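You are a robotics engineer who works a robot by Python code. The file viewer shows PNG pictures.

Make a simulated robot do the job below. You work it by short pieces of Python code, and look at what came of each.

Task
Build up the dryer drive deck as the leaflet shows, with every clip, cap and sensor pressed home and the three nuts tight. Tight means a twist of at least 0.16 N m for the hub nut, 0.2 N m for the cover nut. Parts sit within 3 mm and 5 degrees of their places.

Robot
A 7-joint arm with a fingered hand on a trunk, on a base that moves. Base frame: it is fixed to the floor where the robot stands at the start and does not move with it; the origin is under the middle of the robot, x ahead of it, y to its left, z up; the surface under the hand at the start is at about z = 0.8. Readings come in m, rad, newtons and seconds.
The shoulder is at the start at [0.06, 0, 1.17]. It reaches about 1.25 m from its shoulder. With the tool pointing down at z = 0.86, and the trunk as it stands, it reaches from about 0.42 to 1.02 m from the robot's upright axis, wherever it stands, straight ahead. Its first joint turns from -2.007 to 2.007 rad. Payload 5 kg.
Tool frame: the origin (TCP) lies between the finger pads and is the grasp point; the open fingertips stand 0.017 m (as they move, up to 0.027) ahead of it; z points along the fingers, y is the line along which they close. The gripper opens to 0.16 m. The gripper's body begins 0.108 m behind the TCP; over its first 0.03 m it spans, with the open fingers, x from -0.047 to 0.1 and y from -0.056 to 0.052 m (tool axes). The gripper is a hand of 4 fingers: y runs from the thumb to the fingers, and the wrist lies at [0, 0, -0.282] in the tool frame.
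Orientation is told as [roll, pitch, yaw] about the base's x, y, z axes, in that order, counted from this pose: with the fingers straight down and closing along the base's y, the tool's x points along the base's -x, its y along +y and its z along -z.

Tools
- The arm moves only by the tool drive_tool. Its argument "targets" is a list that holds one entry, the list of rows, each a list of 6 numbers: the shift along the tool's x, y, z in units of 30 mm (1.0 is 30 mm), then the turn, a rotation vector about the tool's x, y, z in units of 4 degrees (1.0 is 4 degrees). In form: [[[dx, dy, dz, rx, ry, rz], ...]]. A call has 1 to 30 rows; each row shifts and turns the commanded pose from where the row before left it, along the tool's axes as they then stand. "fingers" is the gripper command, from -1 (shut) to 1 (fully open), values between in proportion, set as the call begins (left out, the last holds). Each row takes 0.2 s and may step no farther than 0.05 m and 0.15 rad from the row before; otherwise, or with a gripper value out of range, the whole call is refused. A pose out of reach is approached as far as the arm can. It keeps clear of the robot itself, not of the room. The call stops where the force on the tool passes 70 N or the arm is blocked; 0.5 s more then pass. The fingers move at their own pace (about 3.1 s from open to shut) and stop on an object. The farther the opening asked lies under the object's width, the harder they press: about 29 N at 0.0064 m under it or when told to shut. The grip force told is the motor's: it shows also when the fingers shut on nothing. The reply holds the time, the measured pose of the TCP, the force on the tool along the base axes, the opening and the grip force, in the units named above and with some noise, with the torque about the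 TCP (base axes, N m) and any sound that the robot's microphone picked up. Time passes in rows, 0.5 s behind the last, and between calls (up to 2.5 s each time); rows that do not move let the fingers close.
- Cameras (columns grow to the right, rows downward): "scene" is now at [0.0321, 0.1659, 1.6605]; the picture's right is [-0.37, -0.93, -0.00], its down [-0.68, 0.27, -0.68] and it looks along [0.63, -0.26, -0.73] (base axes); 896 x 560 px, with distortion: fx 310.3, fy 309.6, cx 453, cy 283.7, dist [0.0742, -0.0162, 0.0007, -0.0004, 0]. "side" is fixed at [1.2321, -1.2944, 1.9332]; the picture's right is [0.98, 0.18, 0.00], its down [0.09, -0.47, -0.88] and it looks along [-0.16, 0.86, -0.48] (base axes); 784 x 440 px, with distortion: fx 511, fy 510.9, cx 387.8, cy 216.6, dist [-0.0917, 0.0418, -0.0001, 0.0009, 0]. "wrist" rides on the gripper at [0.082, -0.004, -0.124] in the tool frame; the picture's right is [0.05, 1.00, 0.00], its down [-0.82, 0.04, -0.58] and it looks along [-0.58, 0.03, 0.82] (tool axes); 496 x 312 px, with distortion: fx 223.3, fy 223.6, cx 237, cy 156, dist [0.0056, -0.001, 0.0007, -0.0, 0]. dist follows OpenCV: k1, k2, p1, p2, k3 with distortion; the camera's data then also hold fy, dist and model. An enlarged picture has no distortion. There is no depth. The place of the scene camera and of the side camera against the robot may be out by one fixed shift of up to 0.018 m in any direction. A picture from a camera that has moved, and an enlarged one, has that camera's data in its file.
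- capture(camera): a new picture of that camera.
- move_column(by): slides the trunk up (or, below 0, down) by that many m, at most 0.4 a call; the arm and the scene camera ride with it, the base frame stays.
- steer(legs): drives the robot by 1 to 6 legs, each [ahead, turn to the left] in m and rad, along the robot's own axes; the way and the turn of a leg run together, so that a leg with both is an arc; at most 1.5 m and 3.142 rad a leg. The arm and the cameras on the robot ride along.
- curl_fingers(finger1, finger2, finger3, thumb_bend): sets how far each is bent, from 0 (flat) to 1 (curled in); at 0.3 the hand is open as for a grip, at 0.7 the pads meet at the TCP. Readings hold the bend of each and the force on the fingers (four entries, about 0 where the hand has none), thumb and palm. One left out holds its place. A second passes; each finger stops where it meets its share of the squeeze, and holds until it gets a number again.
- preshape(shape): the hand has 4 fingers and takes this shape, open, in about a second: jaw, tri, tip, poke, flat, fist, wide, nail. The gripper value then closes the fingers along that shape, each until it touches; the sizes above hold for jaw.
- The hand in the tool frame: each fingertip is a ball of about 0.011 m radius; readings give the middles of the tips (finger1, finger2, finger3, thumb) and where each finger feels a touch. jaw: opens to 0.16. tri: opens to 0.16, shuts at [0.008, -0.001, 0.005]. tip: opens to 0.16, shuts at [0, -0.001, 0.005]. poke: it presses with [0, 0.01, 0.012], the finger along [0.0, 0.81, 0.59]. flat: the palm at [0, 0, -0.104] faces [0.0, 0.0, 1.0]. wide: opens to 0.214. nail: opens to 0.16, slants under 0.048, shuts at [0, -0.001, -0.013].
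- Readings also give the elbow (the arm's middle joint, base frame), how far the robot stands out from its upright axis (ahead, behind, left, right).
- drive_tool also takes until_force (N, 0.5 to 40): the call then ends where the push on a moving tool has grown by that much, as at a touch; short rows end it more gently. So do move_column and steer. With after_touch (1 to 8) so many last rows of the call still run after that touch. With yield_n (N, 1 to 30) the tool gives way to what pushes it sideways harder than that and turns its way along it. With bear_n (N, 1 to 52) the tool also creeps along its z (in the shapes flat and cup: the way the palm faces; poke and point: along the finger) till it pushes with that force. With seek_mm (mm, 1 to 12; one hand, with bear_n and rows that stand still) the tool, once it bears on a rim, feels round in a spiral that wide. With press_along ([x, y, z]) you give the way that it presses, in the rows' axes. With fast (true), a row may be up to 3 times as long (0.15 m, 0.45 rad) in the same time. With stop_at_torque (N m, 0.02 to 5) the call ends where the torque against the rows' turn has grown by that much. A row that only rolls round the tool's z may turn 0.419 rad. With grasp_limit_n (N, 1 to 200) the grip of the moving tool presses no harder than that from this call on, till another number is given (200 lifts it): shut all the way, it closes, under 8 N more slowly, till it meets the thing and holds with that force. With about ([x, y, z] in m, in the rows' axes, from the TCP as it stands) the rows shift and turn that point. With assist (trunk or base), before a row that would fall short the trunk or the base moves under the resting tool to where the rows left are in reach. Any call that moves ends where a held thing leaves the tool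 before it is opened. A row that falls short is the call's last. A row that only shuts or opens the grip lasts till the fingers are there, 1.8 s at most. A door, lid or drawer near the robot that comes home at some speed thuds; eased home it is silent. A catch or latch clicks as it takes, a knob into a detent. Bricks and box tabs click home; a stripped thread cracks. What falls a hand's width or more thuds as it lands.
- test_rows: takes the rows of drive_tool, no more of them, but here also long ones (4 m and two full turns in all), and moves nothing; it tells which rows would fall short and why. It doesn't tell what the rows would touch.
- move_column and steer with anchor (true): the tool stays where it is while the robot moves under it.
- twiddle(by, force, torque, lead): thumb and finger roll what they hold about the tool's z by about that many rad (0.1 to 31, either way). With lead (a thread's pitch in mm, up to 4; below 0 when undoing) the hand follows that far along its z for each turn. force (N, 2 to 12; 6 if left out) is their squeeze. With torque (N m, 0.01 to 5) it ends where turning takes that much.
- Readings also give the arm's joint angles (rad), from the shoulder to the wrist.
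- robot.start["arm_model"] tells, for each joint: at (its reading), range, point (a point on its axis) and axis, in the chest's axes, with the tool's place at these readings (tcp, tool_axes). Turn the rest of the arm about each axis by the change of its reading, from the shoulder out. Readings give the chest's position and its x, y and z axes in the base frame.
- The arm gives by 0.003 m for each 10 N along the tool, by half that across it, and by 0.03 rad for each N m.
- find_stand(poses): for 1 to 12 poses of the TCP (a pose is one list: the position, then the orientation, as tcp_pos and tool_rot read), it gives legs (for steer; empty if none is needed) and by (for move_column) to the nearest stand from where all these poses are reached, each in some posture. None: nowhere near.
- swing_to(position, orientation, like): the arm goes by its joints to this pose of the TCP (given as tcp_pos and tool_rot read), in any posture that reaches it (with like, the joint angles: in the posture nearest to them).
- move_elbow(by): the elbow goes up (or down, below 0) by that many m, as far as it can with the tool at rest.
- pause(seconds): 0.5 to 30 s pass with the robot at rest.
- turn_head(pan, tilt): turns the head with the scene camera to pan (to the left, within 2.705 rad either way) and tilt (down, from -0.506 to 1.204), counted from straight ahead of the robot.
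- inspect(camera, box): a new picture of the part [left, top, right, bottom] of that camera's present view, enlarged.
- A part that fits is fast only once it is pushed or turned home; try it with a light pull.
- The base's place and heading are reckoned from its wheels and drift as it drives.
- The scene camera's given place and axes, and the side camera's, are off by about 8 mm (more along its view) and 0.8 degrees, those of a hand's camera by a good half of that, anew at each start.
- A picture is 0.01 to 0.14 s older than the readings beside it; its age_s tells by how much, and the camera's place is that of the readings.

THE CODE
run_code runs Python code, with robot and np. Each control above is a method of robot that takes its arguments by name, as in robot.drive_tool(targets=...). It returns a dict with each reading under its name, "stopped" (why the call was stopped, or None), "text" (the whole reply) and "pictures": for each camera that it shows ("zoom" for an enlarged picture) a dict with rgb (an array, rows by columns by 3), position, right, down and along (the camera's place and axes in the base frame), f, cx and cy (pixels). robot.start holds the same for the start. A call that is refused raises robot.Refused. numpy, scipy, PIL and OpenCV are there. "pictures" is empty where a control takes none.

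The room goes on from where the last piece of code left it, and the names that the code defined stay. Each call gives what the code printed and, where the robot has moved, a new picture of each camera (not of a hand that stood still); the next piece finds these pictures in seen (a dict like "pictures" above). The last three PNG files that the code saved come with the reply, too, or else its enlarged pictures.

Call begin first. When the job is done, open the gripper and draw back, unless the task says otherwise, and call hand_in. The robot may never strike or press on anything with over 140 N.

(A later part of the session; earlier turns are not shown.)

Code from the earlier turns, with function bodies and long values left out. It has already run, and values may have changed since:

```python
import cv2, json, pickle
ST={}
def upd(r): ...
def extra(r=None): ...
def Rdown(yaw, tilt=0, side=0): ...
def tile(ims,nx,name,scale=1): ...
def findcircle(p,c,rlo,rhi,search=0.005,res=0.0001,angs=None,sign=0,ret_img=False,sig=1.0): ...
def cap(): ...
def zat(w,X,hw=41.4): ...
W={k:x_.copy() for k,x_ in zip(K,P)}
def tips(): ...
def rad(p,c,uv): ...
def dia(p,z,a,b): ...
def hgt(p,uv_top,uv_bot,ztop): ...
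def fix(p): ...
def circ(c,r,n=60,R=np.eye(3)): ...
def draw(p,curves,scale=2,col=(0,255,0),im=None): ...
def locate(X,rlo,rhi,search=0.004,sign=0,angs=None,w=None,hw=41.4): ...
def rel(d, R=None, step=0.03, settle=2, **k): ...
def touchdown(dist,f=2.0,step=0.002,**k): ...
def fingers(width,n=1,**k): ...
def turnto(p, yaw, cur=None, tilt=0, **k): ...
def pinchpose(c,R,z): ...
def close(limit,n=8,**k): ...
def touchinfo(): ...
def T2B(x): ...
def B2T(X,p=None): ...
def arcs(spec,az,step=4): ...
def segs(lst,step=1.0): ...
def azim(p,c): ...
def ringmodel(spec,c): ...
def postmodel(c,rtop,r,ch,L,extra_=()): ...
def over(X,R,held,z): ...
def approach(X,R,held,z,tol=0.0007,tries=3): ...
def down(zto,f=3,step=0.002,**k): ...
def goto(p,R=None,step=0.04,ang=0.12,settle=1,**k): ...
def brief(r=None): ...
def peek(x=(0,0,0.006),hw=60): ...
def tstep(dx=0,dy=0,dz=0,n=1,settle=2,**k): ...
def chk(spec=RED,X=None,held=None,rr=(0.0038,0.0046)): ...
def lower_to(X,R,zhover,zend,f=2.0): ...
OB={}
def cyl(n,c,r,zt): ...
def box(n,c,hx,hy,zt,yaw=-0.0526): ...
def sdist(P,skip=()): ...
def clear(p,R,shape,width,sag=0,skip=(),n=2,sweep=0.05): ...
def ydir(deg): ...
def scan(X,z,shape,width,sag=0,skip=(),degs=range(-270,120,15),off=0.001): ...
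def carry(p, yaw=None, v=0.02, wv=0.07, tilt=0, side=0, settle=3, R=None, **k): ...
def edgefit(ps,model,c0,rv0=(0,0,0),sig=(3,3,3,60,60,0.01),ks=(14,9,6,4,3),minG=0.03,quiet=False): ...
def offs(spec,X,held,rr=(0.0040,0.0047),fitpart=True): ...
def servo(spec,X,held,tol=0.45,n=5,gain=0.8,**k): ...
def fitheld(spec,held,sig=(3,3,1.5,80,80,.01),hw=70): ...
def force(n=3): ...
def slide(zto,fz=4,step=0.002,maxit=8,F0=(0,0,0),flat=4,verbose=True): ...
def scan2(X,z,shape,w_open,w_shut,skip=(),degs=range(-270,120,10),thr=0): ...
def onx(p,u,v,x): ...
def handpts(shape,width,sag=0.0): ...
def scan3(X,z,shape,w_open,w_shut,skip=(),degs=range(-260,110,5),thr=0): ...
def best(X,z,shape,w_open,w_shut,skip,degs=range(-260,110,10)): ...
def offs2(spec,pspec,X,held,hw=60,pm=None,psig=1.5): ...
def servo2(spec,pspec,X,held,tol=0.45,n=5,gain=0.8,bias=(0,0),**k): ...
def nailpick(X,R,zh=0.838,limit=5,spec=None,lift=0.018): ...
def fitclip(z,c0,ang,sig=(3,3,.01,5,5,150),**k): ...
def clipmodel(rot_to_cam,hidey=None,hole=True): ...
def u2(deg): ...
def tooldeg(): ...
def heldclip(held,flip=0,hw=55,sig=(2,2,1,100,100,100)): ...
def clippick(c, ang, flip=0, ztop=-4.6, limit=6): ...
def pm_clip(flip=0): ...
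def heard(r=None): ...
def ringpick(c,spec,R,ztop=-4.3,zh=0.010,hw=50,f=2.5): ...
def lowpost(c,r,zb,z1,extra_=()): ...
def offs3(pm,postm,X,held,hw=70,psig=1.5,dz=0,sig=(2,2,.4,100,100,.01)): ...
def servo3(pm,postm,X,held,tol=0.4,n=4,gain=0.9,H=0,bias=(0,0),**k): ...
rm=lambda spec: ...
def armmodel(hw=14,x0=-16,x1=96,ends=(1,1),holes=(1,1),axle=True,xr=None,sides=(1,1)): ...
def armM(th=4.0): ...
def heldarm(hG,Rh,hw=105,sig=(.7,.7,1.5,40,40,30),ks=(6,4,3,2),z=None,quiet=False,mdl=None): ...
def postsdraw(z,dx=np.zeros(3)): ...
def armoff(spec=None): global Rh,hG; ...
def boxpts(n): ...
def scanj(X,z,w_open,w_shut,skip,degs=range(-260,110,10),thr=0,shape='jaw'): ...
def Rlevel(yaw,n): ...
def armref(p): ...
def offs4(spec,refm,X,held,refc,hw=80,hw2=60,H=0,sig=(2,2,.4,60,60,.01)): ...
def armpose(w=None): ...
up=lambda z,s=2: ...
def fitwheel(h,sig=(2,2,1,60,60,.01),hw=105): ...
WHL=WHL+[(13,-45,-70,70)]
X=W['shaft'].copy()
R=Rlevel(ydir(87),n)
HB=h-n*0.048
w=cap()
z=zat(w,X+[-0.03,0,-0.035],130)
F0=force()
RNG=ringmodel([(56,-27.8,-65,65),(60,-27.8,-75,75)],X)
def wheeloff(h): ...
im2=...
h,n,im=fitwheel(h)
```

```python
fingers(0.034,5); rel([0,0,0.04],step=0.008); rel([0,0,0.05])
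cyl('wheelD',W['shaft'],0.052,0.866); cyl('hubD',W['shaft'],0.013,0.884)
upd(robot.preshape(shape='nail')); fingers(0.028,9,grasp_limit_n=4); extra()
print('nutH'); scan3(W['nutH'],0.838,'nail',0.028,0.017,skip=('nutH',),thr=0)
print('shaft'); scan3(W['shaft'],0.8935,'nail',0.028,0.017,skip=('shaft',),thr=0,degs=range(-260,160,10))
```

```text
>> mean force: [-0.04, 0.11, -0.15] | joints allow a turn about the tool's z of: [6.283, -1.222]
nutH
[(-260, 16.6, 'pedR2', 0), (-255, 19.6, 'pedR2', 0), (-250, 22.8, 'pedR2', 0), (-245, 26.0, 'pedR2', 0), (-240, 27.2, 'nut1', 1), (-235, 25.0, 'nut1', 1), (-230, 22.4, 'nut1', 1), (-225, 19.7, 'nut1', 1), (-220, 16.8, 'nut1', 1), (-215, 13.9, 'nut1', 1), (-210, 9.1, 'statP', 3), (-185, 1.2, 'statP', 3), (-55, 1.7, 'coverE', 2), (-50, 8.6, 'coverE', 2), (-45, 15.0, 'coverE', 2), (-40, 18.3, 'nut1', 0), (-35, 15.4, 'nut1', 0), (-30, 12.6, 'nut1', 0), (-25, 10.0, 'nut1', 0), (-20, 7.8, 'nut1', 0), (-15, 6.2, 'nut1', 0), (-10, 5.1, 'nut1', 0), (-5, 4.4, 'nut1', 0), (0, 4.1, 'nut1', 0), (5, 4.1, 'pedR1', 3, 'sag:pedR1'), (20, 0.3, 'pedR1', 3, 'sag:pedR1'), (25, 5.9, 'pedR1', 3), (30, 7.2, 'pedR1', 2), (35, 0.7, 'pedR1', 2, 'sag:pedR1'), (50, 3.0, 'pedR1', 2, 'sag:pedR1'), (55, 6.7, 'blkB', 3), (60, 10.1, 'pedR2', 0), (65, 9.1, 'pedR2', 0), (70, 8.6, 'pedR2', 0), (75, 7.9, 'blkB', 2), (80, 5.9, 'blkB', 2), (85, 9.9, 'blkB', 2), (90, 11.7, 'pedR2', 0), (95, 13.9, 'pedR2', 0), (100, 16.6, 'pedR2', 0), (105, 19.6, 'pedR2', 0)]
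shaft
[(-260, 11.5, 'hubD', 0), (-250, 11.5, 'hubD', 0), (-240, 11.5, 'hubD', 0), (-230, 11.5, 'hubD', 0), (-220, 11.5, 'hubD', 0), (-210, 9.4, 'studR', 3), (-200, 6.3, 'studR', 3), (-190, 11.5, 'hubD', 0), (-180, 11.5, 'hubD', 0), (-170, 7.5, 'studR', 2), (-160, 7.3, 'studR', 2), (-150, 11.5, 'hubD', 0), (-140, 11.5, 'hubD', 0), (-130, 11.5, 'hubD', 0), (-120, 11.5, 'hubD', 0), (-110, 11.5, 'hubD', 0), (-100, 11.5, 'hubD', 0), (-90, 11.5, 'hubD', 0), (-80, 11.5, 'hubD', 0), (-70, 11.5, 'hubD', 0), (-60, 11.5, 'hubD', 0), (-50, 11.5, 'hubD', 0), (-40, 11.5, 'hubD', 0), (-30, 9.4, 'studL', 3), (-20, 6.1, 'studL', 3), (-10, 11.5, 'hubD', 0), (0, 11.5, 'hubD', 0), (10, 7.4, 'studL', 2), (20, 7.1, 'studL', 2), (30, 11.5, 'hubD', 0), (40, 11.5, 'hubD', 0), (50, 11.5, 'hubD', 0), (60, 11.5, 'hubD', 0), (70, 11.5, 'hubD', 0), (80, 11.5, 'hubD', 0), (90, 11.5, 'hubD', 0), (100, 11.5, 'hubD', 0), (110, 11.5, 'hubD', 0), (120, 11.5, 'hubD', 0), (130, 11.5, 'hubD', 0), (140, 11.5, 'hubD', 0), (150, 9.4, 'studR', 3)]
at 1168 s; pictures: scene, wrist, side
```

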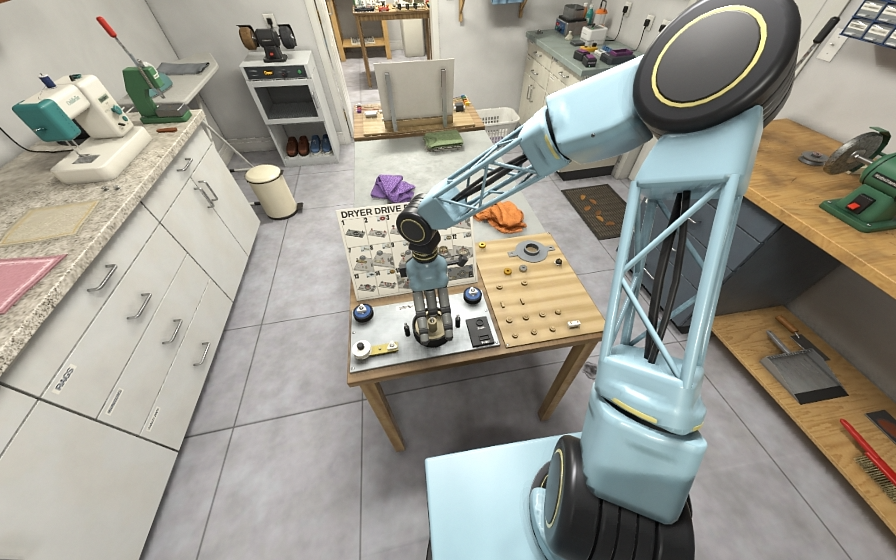

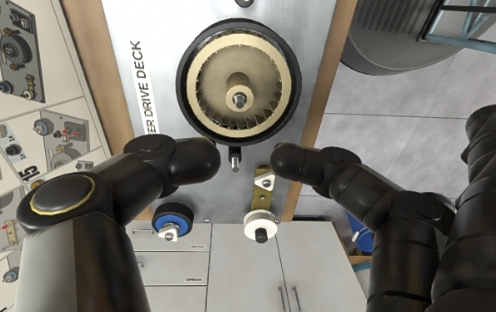

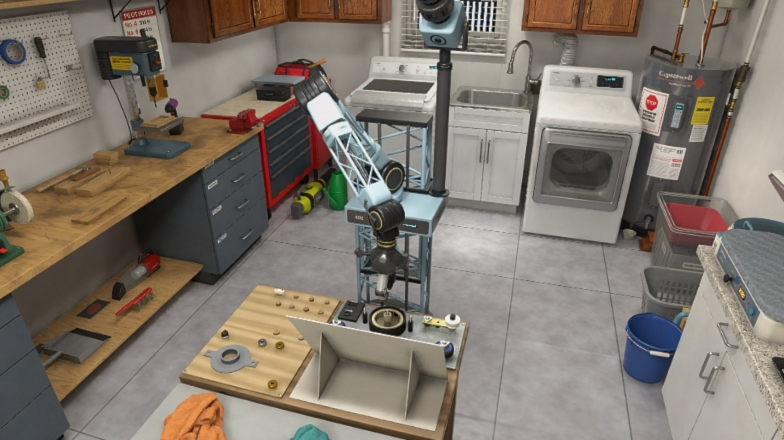

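```python
R=Rdown(ydir(98)); X=W['nutH'].copy()
turnto([0.75,-0.08,0.96],ydir(98)); p=pinchpose(X,R,0.875); goto(p,R,step=0.025,settle=3)
w=cap(); z=zat(w,X,38)
c1,r1,s1=findcircle(z,X,0.012,0.0142,angs=np.arange(-80,80,3.)); c2,r2,s2=findcircle(z,X,0.0038,0.0055); print(c1,r1,c2,r2)
tile([draw(z,[circ(c1,r1),circ(c2,r2)]),cv2.resize(z['rgb'],None,fx=2,fy=2)],1,'a.png')
```

```text
[ 0.7094 -0.161   0.8425] 0.012895000000000004 [ 0.7094 -0.1609  0.8425] 0.004975000000000001
at 1172 s; pictures: scene, wrist, side, a.png
```

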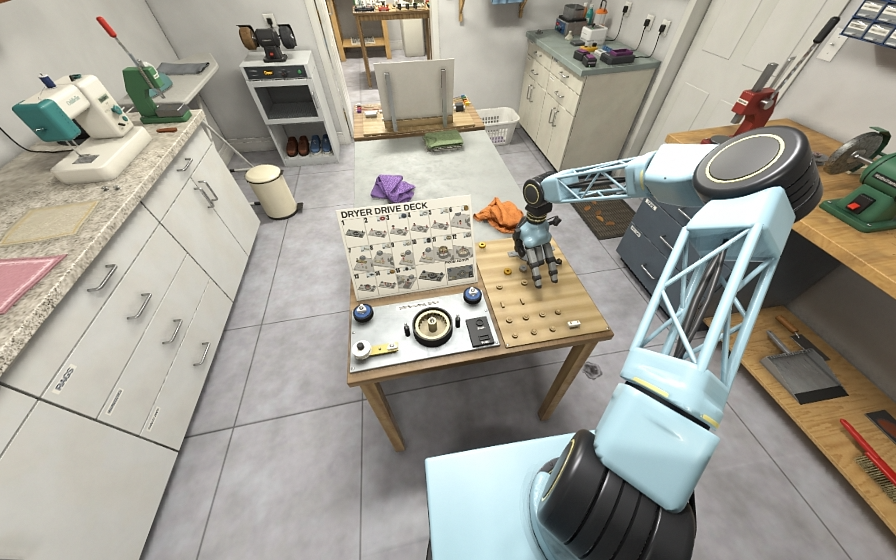

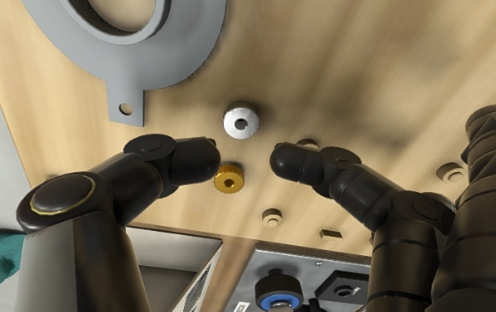

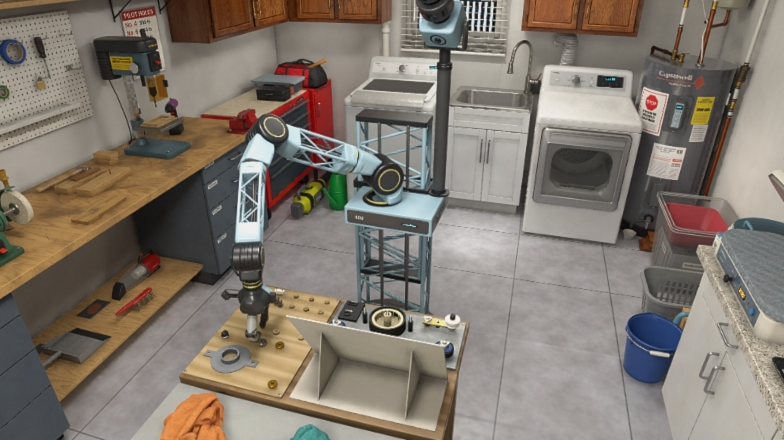

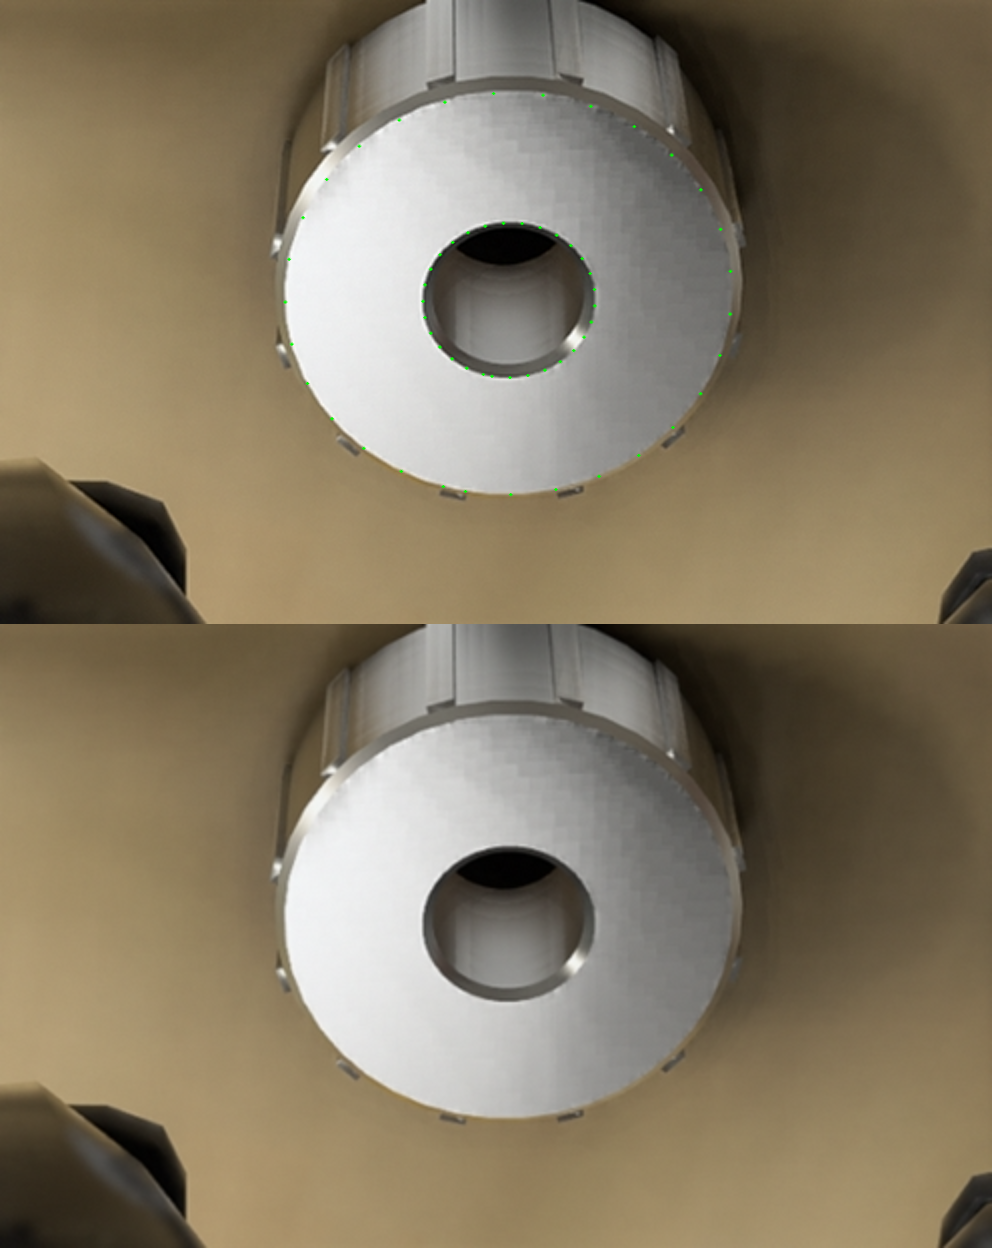

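```python
NUT=[(12.95,0,-55,55),(13.2,-0.2,130,230),(5.0,0,0,356),(13.5,-13.5,-60,60)]
c,Rp,ims=edgefit(z,ringmodel(NUT,c2),c2,sig=(3,3,.3,1,1,.01))
h,im=ringpick(c,NUT,R,ztop=-4.6,hw=55); brief(); touchinfo()
close(4,9); brief(); tips(); touchinfo()
h0,n0,im0=fitheld(NUT,h,sig=(2,2,1,60,60,.01),hw=55)
carry(ST['p']+[0,0,0.004],v=0.002); h1,n1,im1=fitheld(NUT,h0,sig=(2,2,1,60,60,.01),hw=55); upd(robot.pause(seconds=2)); h1,n1,im2=fitheld(NUT,h1,sig=(2,2,1,60,60,.01),hw=55); tips(); touchinfo()
tile([im,im2],1,'a.png')
```

```text
fit c [ 0.7094 -0.1609  0.8424] d [ 0.03  0.   -0.1 ] rot deg [ 0.  0. -0.] inl 0.89
t 1176.9 p [ 0.7095 -0.1598  0.838 ] rot [-0.001 -0.001  0.141] F [-1.  -0.1  0.5] T [ 0.03 -0.02  0.01] w 0.0289 g 0.1 stop 
[]
err [0.3 0.1]
fit c [ 0.71   -0.1612  0.8408] d [ 0.67 -0.48 -1.65] rot deg [ 0.01 -0.   -0.  ] inl 0.86
held [-0.25 -1.57 -2.97] normal [-0.0013 -0.0009 -1.    ]
   z by reading -4.6
fit c [ 0.7101 -0.1609  0.8414] d [-0.73  0.34 -0.03] rot deg [ 0.01 -0.    0.  ] inl 0.87
held [ 0.43 -1.12 -3.85] normal [-0.0009 -0.0012 -1.    ]
   z by reading -4.7
fit c [ 0.7103 -0.1616  0.8426] d [0.17 0.19 0.63] rot deg [ 0.01 -0.    0.  ] inl 0.85
held [ 0.23 -0.96 -4.9 ] normal [-0.0009 -0.001  -1.    ]
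   z by reading -4.3
t 1179.2 p [ 0.7104 -0.1608  0.8381] rot [-0.001 -0.001  0.141] F [ 0.4  1.  -0.4] T [0.02 0.01 0.02] w 0.0289 g 0.0 stop 
[]
t 1181.8 p [ 0.7111 -0.1608  0.8371] rot [-0.001 -0.001  0.141] F [-0.3  1.9  1.9] T [ 0.04  0.01 -0.02] w 0.0174 g 4.1 stop 
nail w 0.0174 bend [0.18, 0.72, 0.19, 0.55] tips [[0.0294, 0.1058, -0.0011], [0.0002, 0.0189, -0.0117], [-0.0302, 0.1057, -0.0011], [0.0002, -0.0239, -0.0143]] ff [0.1, 4.3, 0.0, 0.1, 3.5, 0.0]
['touch: [-, [-0.0014, 0.0109, -0.0028], -, [0.0034, -0.016, -0.0021]]']
fit c [ 0.7108 -0.1627  0.8419] d [ 0.02 -1.4  -0.38] rot deg [ 0.44  0.1  -0.  ] inl 0.86
held [ 0.41 -2.35 -4.53] normal [-0.0015 -0.0085 -1.    ]
fit c [ 0.7106 -0.162   0.8434] d [-0.02  0.19 -0.3 ] rot deg [-1.85  0.   -0.  ] inl 0.81
held [ 0.4  -2.16 -4.22] normal [-0.0058  0.0312 -0.9995]
fit c [ 0.7105 -0.162   0.8433] d [ 0.05  0.03 -0.1 ] rot deg [-1.77  0.06  0.  ] inl 0.84
held [ 0.35 -2.13 -4.12] normal [-0.0065  0.0297 -0.9995]
nail w 0.0168 bend [0.18, 0.71, 0.19, 0.55] tips [[0.0304, 0.1045, 0.0007], [-0.0002, 0.0186, -0.0113], [-0.0302, 0.1057, -0.0011], [0.0002, -0.0239, -0.0143]] ff [0.0, 3.0, 0.0, 0.0, 3.0, 0.0]
['touch: [-, [-0.002, 0.0102, -0.0011], -, [0.0027, -0.0163, -0.002]]']
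at 1185 s; pictures: scene, wrist, side, a.png
```

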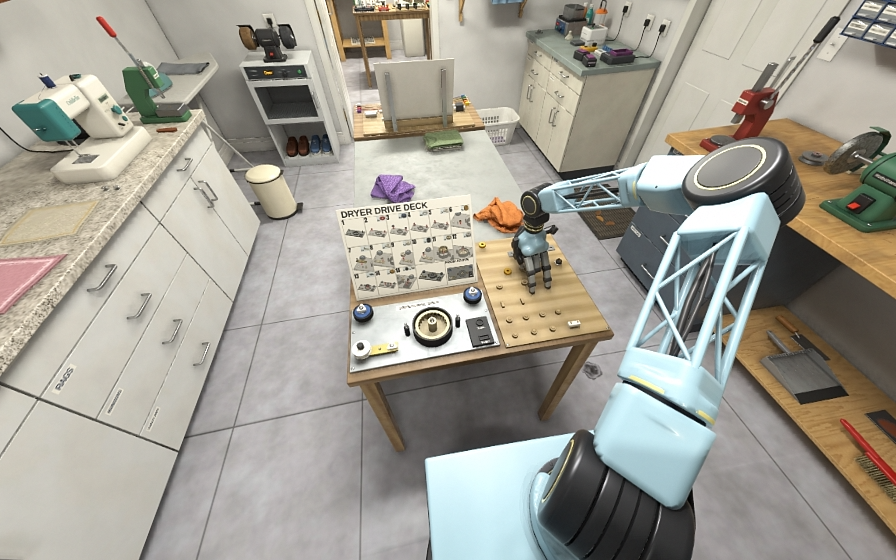

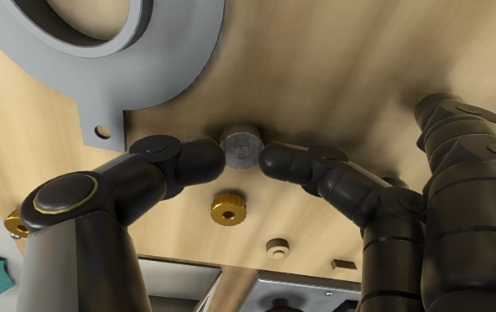

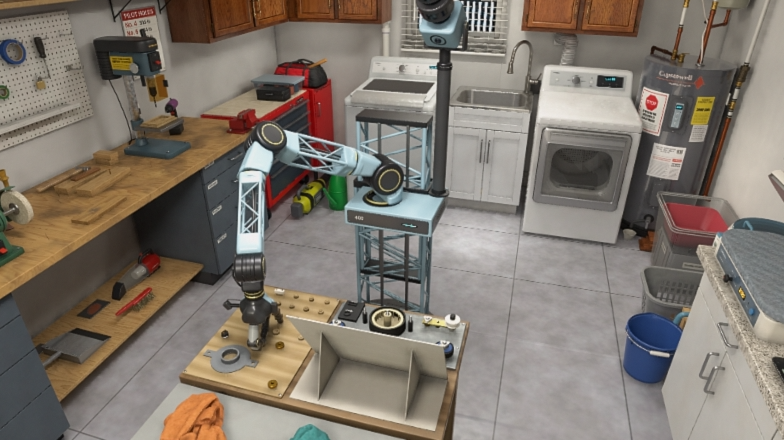

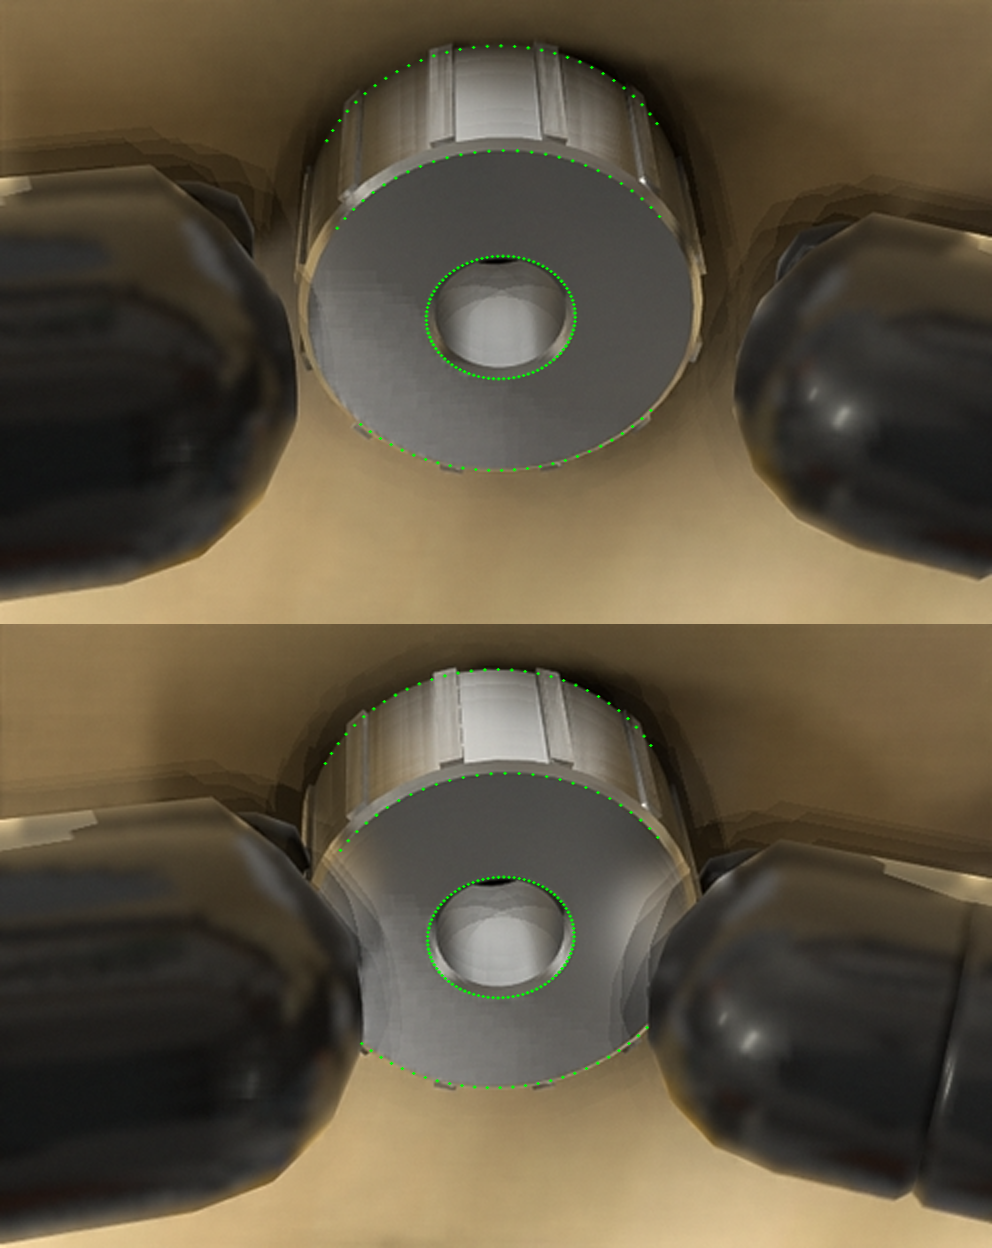

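```python
close(6,3); carry(ST['p']+[0,0,0.006],v=0.002); h1,n1,im1=fitheld(NUT,h1,sig=(2,2,1,60,60,.01),hw=55); tips(); touchinfo()
upd(robot.pause(seconds=3)); h2,n2,im2=fitheld(NUT,h1,sig=(2,2,1,60,60,.01),hw=55); brief(); tile([im2],1,'a.png')
```

```text
fit c [ 0.7107 -0.1617  0.8509] d [-0.05  0.14 -0.2 ] rot deg [-2.35 -0.17  0.  ] inl 0.83
held [ 0.38 -1.99 -3.93] normal [-0.0042  0.0397 -0.9992]
nail w 0.016 bend [0.26, 0.71, 0.26, 0.55] tips [[0.0299, 0.0955, 0.0045], [-0.0002, 0.0186, -0.0113], [-0.0309, 0.0964, 0.0041], [0.0002, -0.0239, -0.0143]] ff [0.0, 5.9, 0.1, 0.0, 5.8, 0.1]
['touch: [-, [-0.0019, 0.0114, -0.0022], -, [0.0033, -0.0146, -0.0014]]']
fit c [ 0.7107 -0.1617  0.8509] d [ 0.03  0.01 -0.04] rot deg [-2.35 -0.19 -0.  ] inl 0.85
held [ 0.35 -1.99 -3.88] normal [-0.004   0.0399 -0.9992]
t 1190.8 p [ 0.7109 -0.1601  0.8473] rot [-0.001 -0.001  0.141] F [-0.4  0.  -1.9] T [ 0.   -0.01  0.  ] w 0.016 g 5.9 stop
at 1191 s; pictures: scene, wrist, side, a.png
```

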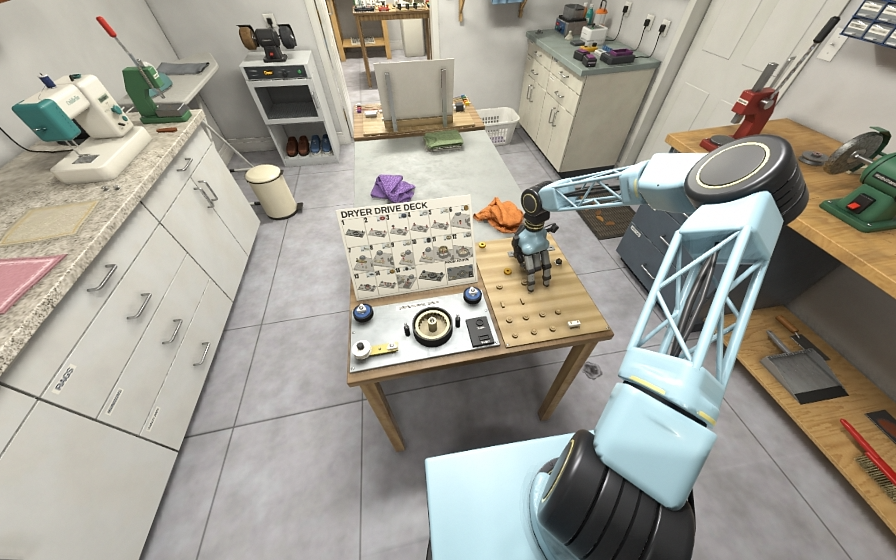

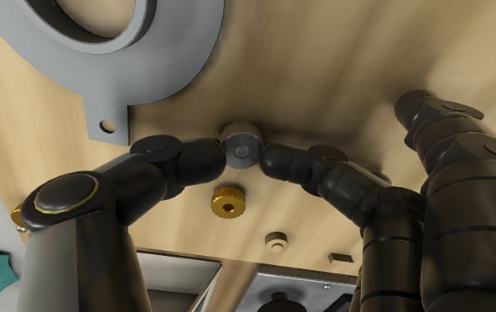

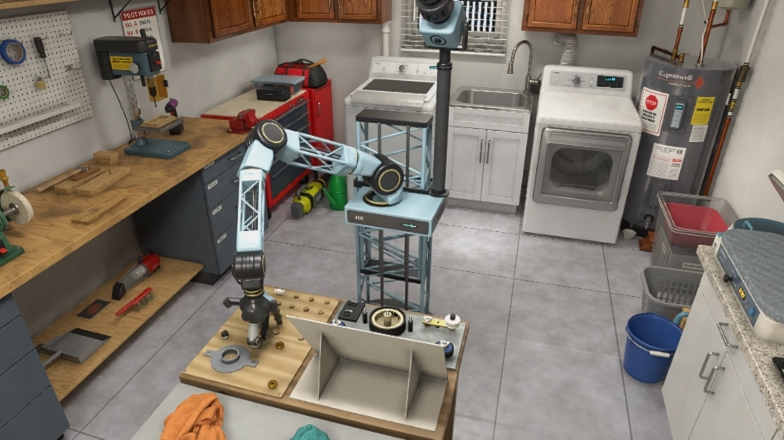

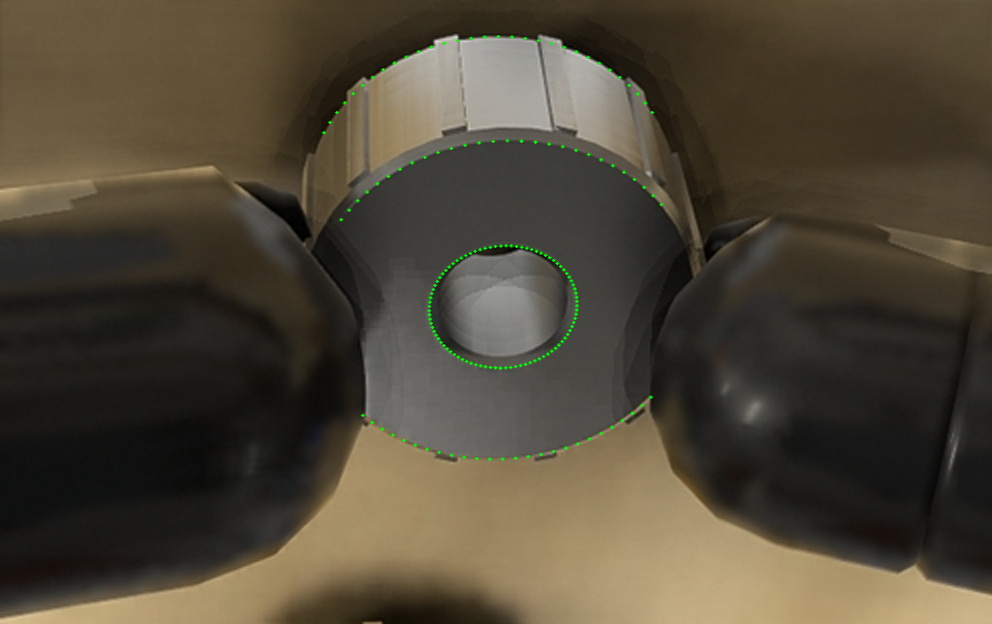

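```python
HELD=h2.copy(); del OB['nutH']
carry([0.76,-0.08,0.93],v=0.012); h,n,im=fitheld(NUT,HELD,sig=(2,2,1,60,60,.01),hw=55)
X=W['shaft'].copy(); R=Rlevel(ydir(125),n); HB=h-n*0.014
carry(over(X,R,HB,0.93),ydir(125),v=0.018,R=R); h,n,im=fitheld(NUT,h,sig=(2,2,1,60,60,.01),hw=55); HELD=h.copy(); HB=h-n*0.014; R=Rlevel(ydir(125),n)
approach(X,R,HB,0.914)
SHF=lowpost(X,4,-15,-9,extra_=[(13,-16.2,-100,100),(6.6,-16,-80,80)])
dB,im,im2=offs4(NUT,SHF,X,HELD,X-[0,0,0.008],hw=55,hw2=50,H=14); extra()
tile([im,im2],1,'a.png')
```

```text
fit c [ 0.76   -0.0818  0.9331] d [ 0.09 -1.06 -0.29] rot deg [ 1.23  0.33 -0.  ] inl 0.83
held [ 0.42 -3.04 -3.6 ] normal [-0.0036 -0.023  -0.9997]
fit c [1.0768 0.0143 0.932 ] d [-0.7   0.83  0.11] rot deg [-3.59 -2.65  0.  ] inl 0.82
held [ 0.51 -1.96 -3.73] normal [ 0.0008  0.0512 -0.9987]
approach err mm [-0.2  0.4  0.5]
  off base [ 0.74 -0.46 -4.39] part [ 0.5 -1.9 -3.7] up [0.001 0.003] ref [0.4 0.3] z 0.9145
   >> mean force: [0.03, 0.28, -0.53] | touch: [-, [-0.0024, 0.0114, -0.0011], -, [0.0016, -0.0152, -0.0009]] | joints allow a turn about the tool's z of: [6.283, -0.524]
at 1203 s; pictures: scene, wrist, side, a.png
```

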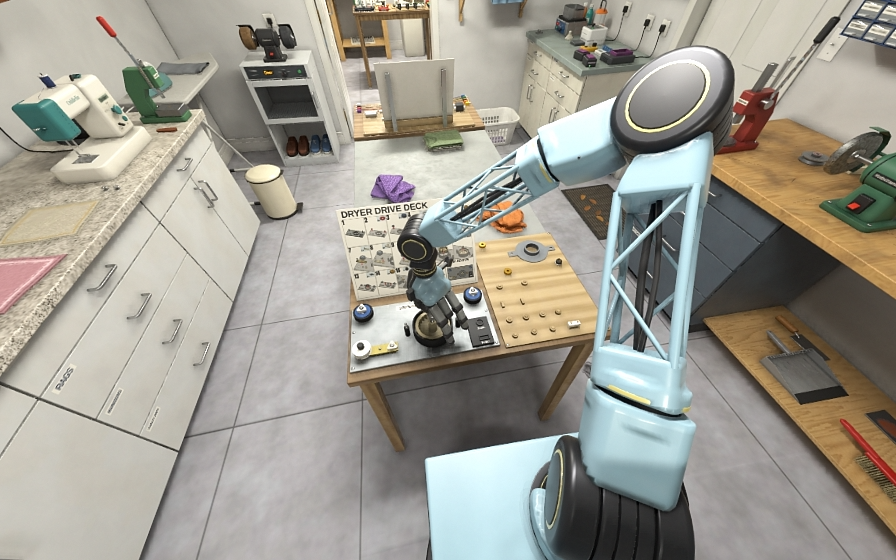

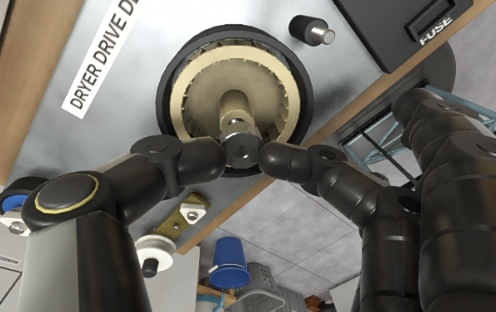

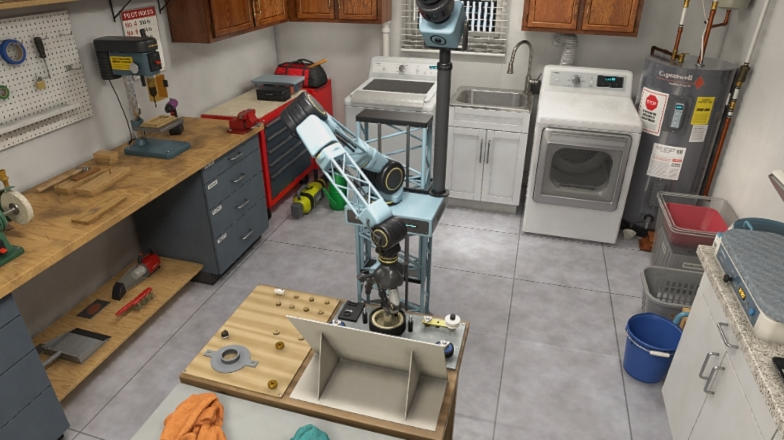

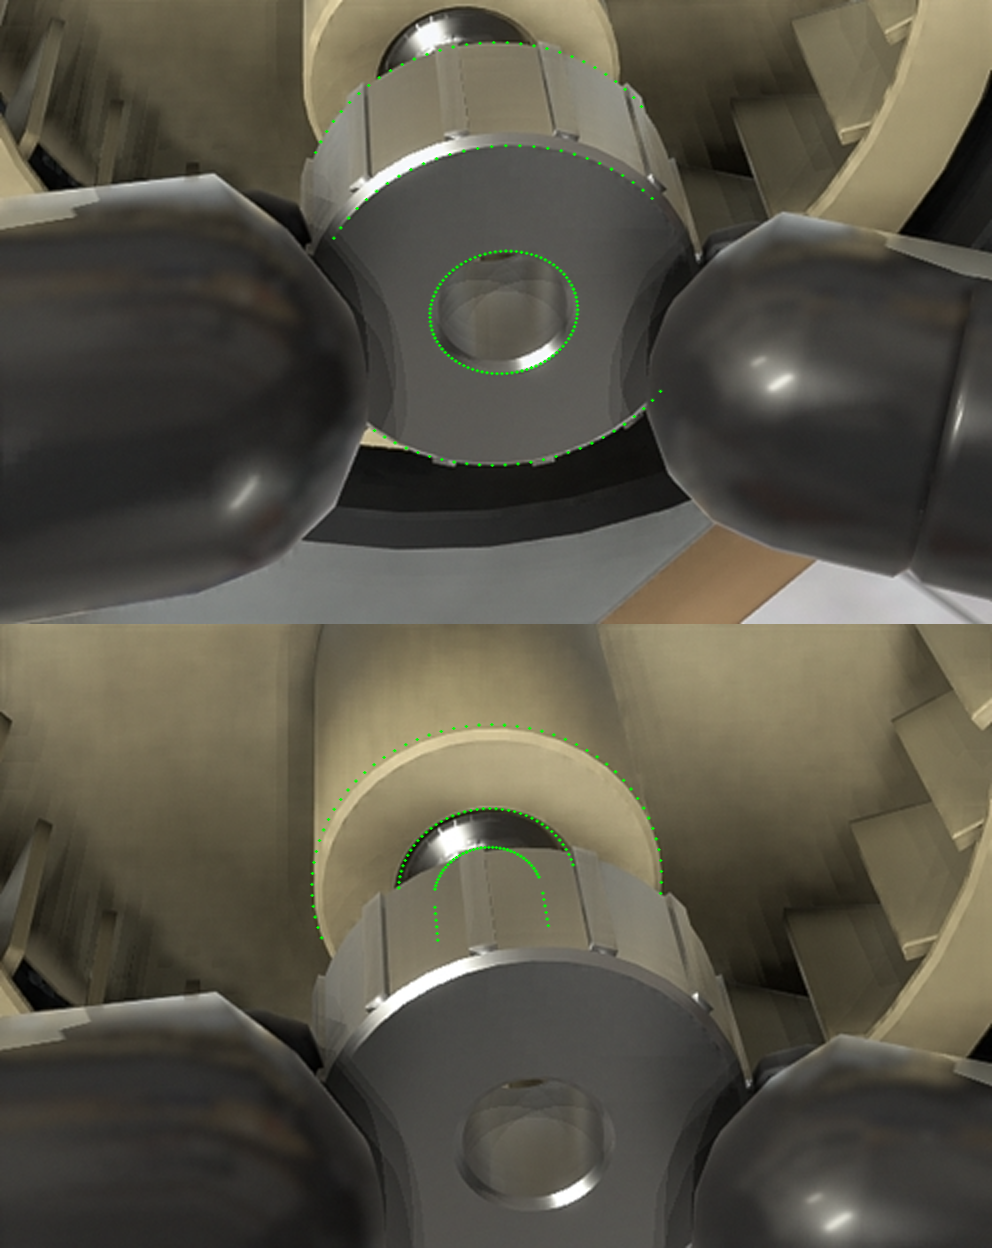

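```python
SHF=ringmodel([(13,-16.4,-110,110),(6.7,-16,-70,70)],X)
for i in range(3):
    rel([dB[0]*0.9e-3,dB[1]*0.9e-3,-0.0008 if i<2 else 0],settle=3)
    dB,im,im2=offs4(NUT,SHF,X,HELD,X-[0,0,0.008],hw=55,hw2=50,H=14)
    if np.hypot(*dB[:2])<0.45: break
F0=force(); r=down(0.893,2.5,step=0.001); extra(); print(force()-F0)
h,n,im=fitheld(NUT,HELD,sig=(2,2,1,60,60,.01),hw=55); tile([im2,im],1,'a.png')
```

```text
off base [ 0.06  0.15 -4.06] part [ 0.5 -2.  -3.7] up [-0.002  0.004] ref [0.1 0.5] z 0.9142
t 1207.3 p [1.0777 0.0137 0.9062] rot [0.053 0.002 0.618] F [-0.3  0.7 -1. ] T [ 0.03 -0.01  0.02] w 0.0154 g 6.4 stop stopped in row 10: the force on the tool changed by as much as was asked; the commanded po
   >> touch: [-, [-0.0001, 0.0112, -0.0008], -, [0.0012, -0.0145, -0.0008]] | joints allow a turn about the tool's z of: [6.283, -0.524] | stopped in row 10: the force on the tool changed by as much as was asked; the commanded pose now lies on the row's line, as far along as the tool got
[-2.   0.2 -0.2]
fit c [1.0793 0.0118 0.9097] d [ 0.48 -0.29 -0.16] rot deg [ 2.35  1.55 -0.  ] inl 0.81
held [ 0.28 -2.48 -3.6 ] normal [ 0.0039  0.0043 -1.    ]
at 1208 s; pictures: scene, wrist, side, a.png
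```

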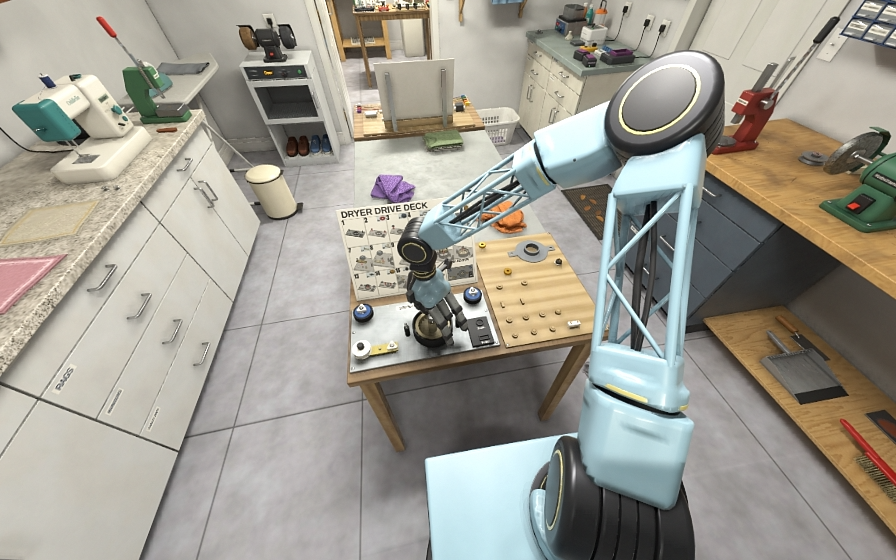

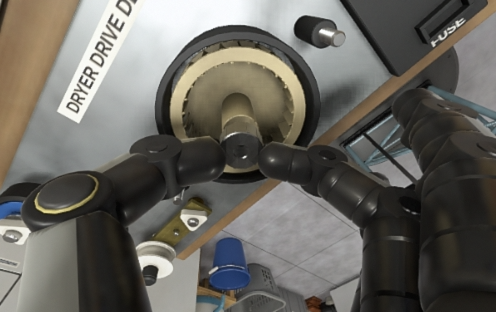

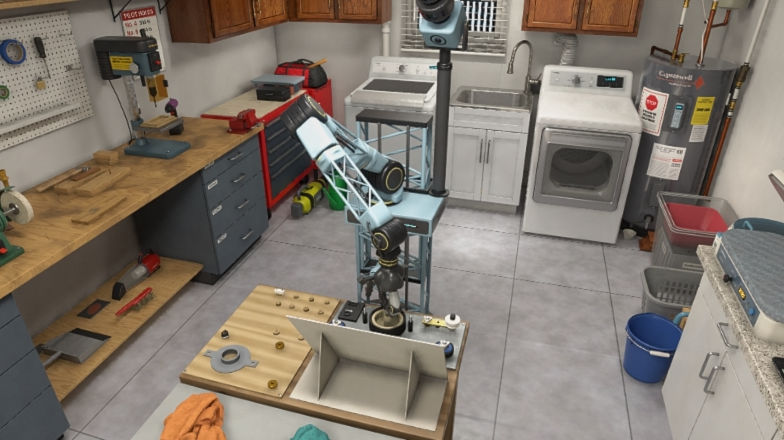

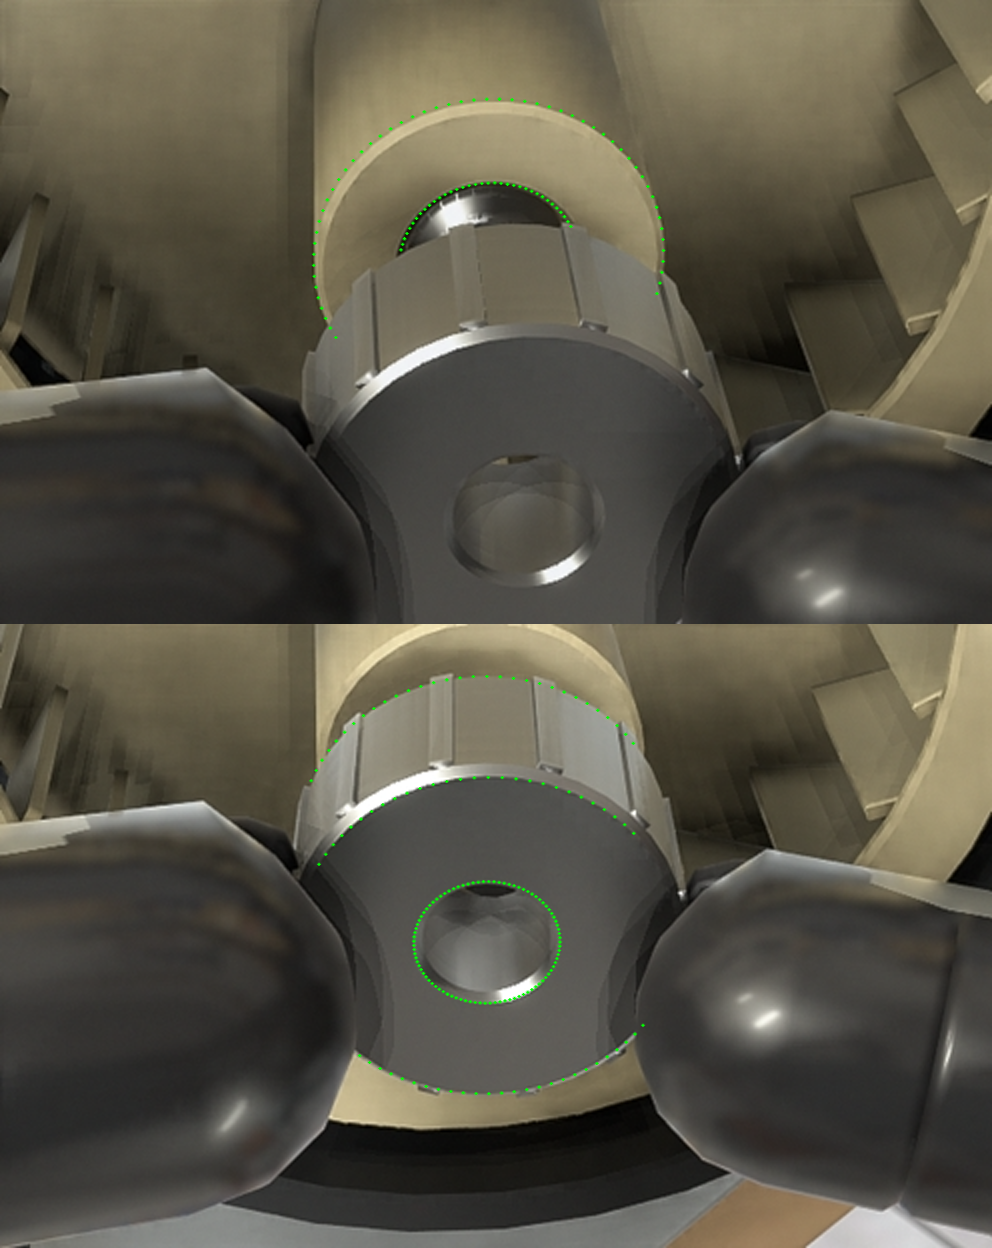

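```python
HELD=h.copy(); R=Rdown(ydir(125))
goto(over(X+[0.0002,0.0004,0],R,HELD,ST['p'][2]),R,step=0.001,ang=0.015,settle=3); brief(); print(force()-F0)
dB,im,im2=offs4(NUT,ringmodel([(13,-16.4,-80,80),(56,-27.8,-60,60)],X),X,HELD,X-[0,0,0.012],hw=55,hw2=110,H=7)
r=down(0.893,3,step=0.001); extra(); print(force()-F0)
h,n,im=fitheld(NUT,HELD,sig=(2,2,1,60,60,.01),hw=55); tile([im2,im],1,'a.png')
```

```text
t 1209.5 p [1.0782 0.0146 0.9072] rot [ 0.    -0.001  0.602] F [-0.5 -0.5 -0.7] T [-0.01 -0.01 -0.02] w 0.0162 g 5.9 stop 
[-0.5 -0.4  0.5]
  off base [ 0.23  0.96 -4.15] part [ 0.3 -2.5 -3.6] up [ 0.002 -0.004] ref [0.6 0.9] z 0.9072
t 1212.4 p [1.0767 0.0154 0.9005] rot [ 0.    -0.002  0.604] F [ 0.8  0.1 -0.3] T [ 0.01 -0.03  0.01] w 0.0161 g 6.0 stop stopped in row 8: the force on the tool changed by as much as was asked; the commanded pos
   >> touch: [-, [0.0002, 0.0107, -0.0016], -, [0.0016, -0.0155, -0.0011]] | joints allow a turn about the tool's z of: [6.283, -0.524] | stopped in row 8: the force on the tool changed by as much as was asked; the commanded pose now lies on the row's line, as far along as the tool got
[-1.4  0.3  1.1]
fit c [1.0774 0.0129 0.9041] d [-0.54 -0.43 -0.07] rot deg [-0.46  0.1  -0.  ] inl 0.74
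held [ 0.97 -2.53 -3.53] normal [-0.0076  0.0057 -1.    ]
at 1213 s; pictures: scene, wrist, side, a.png
```

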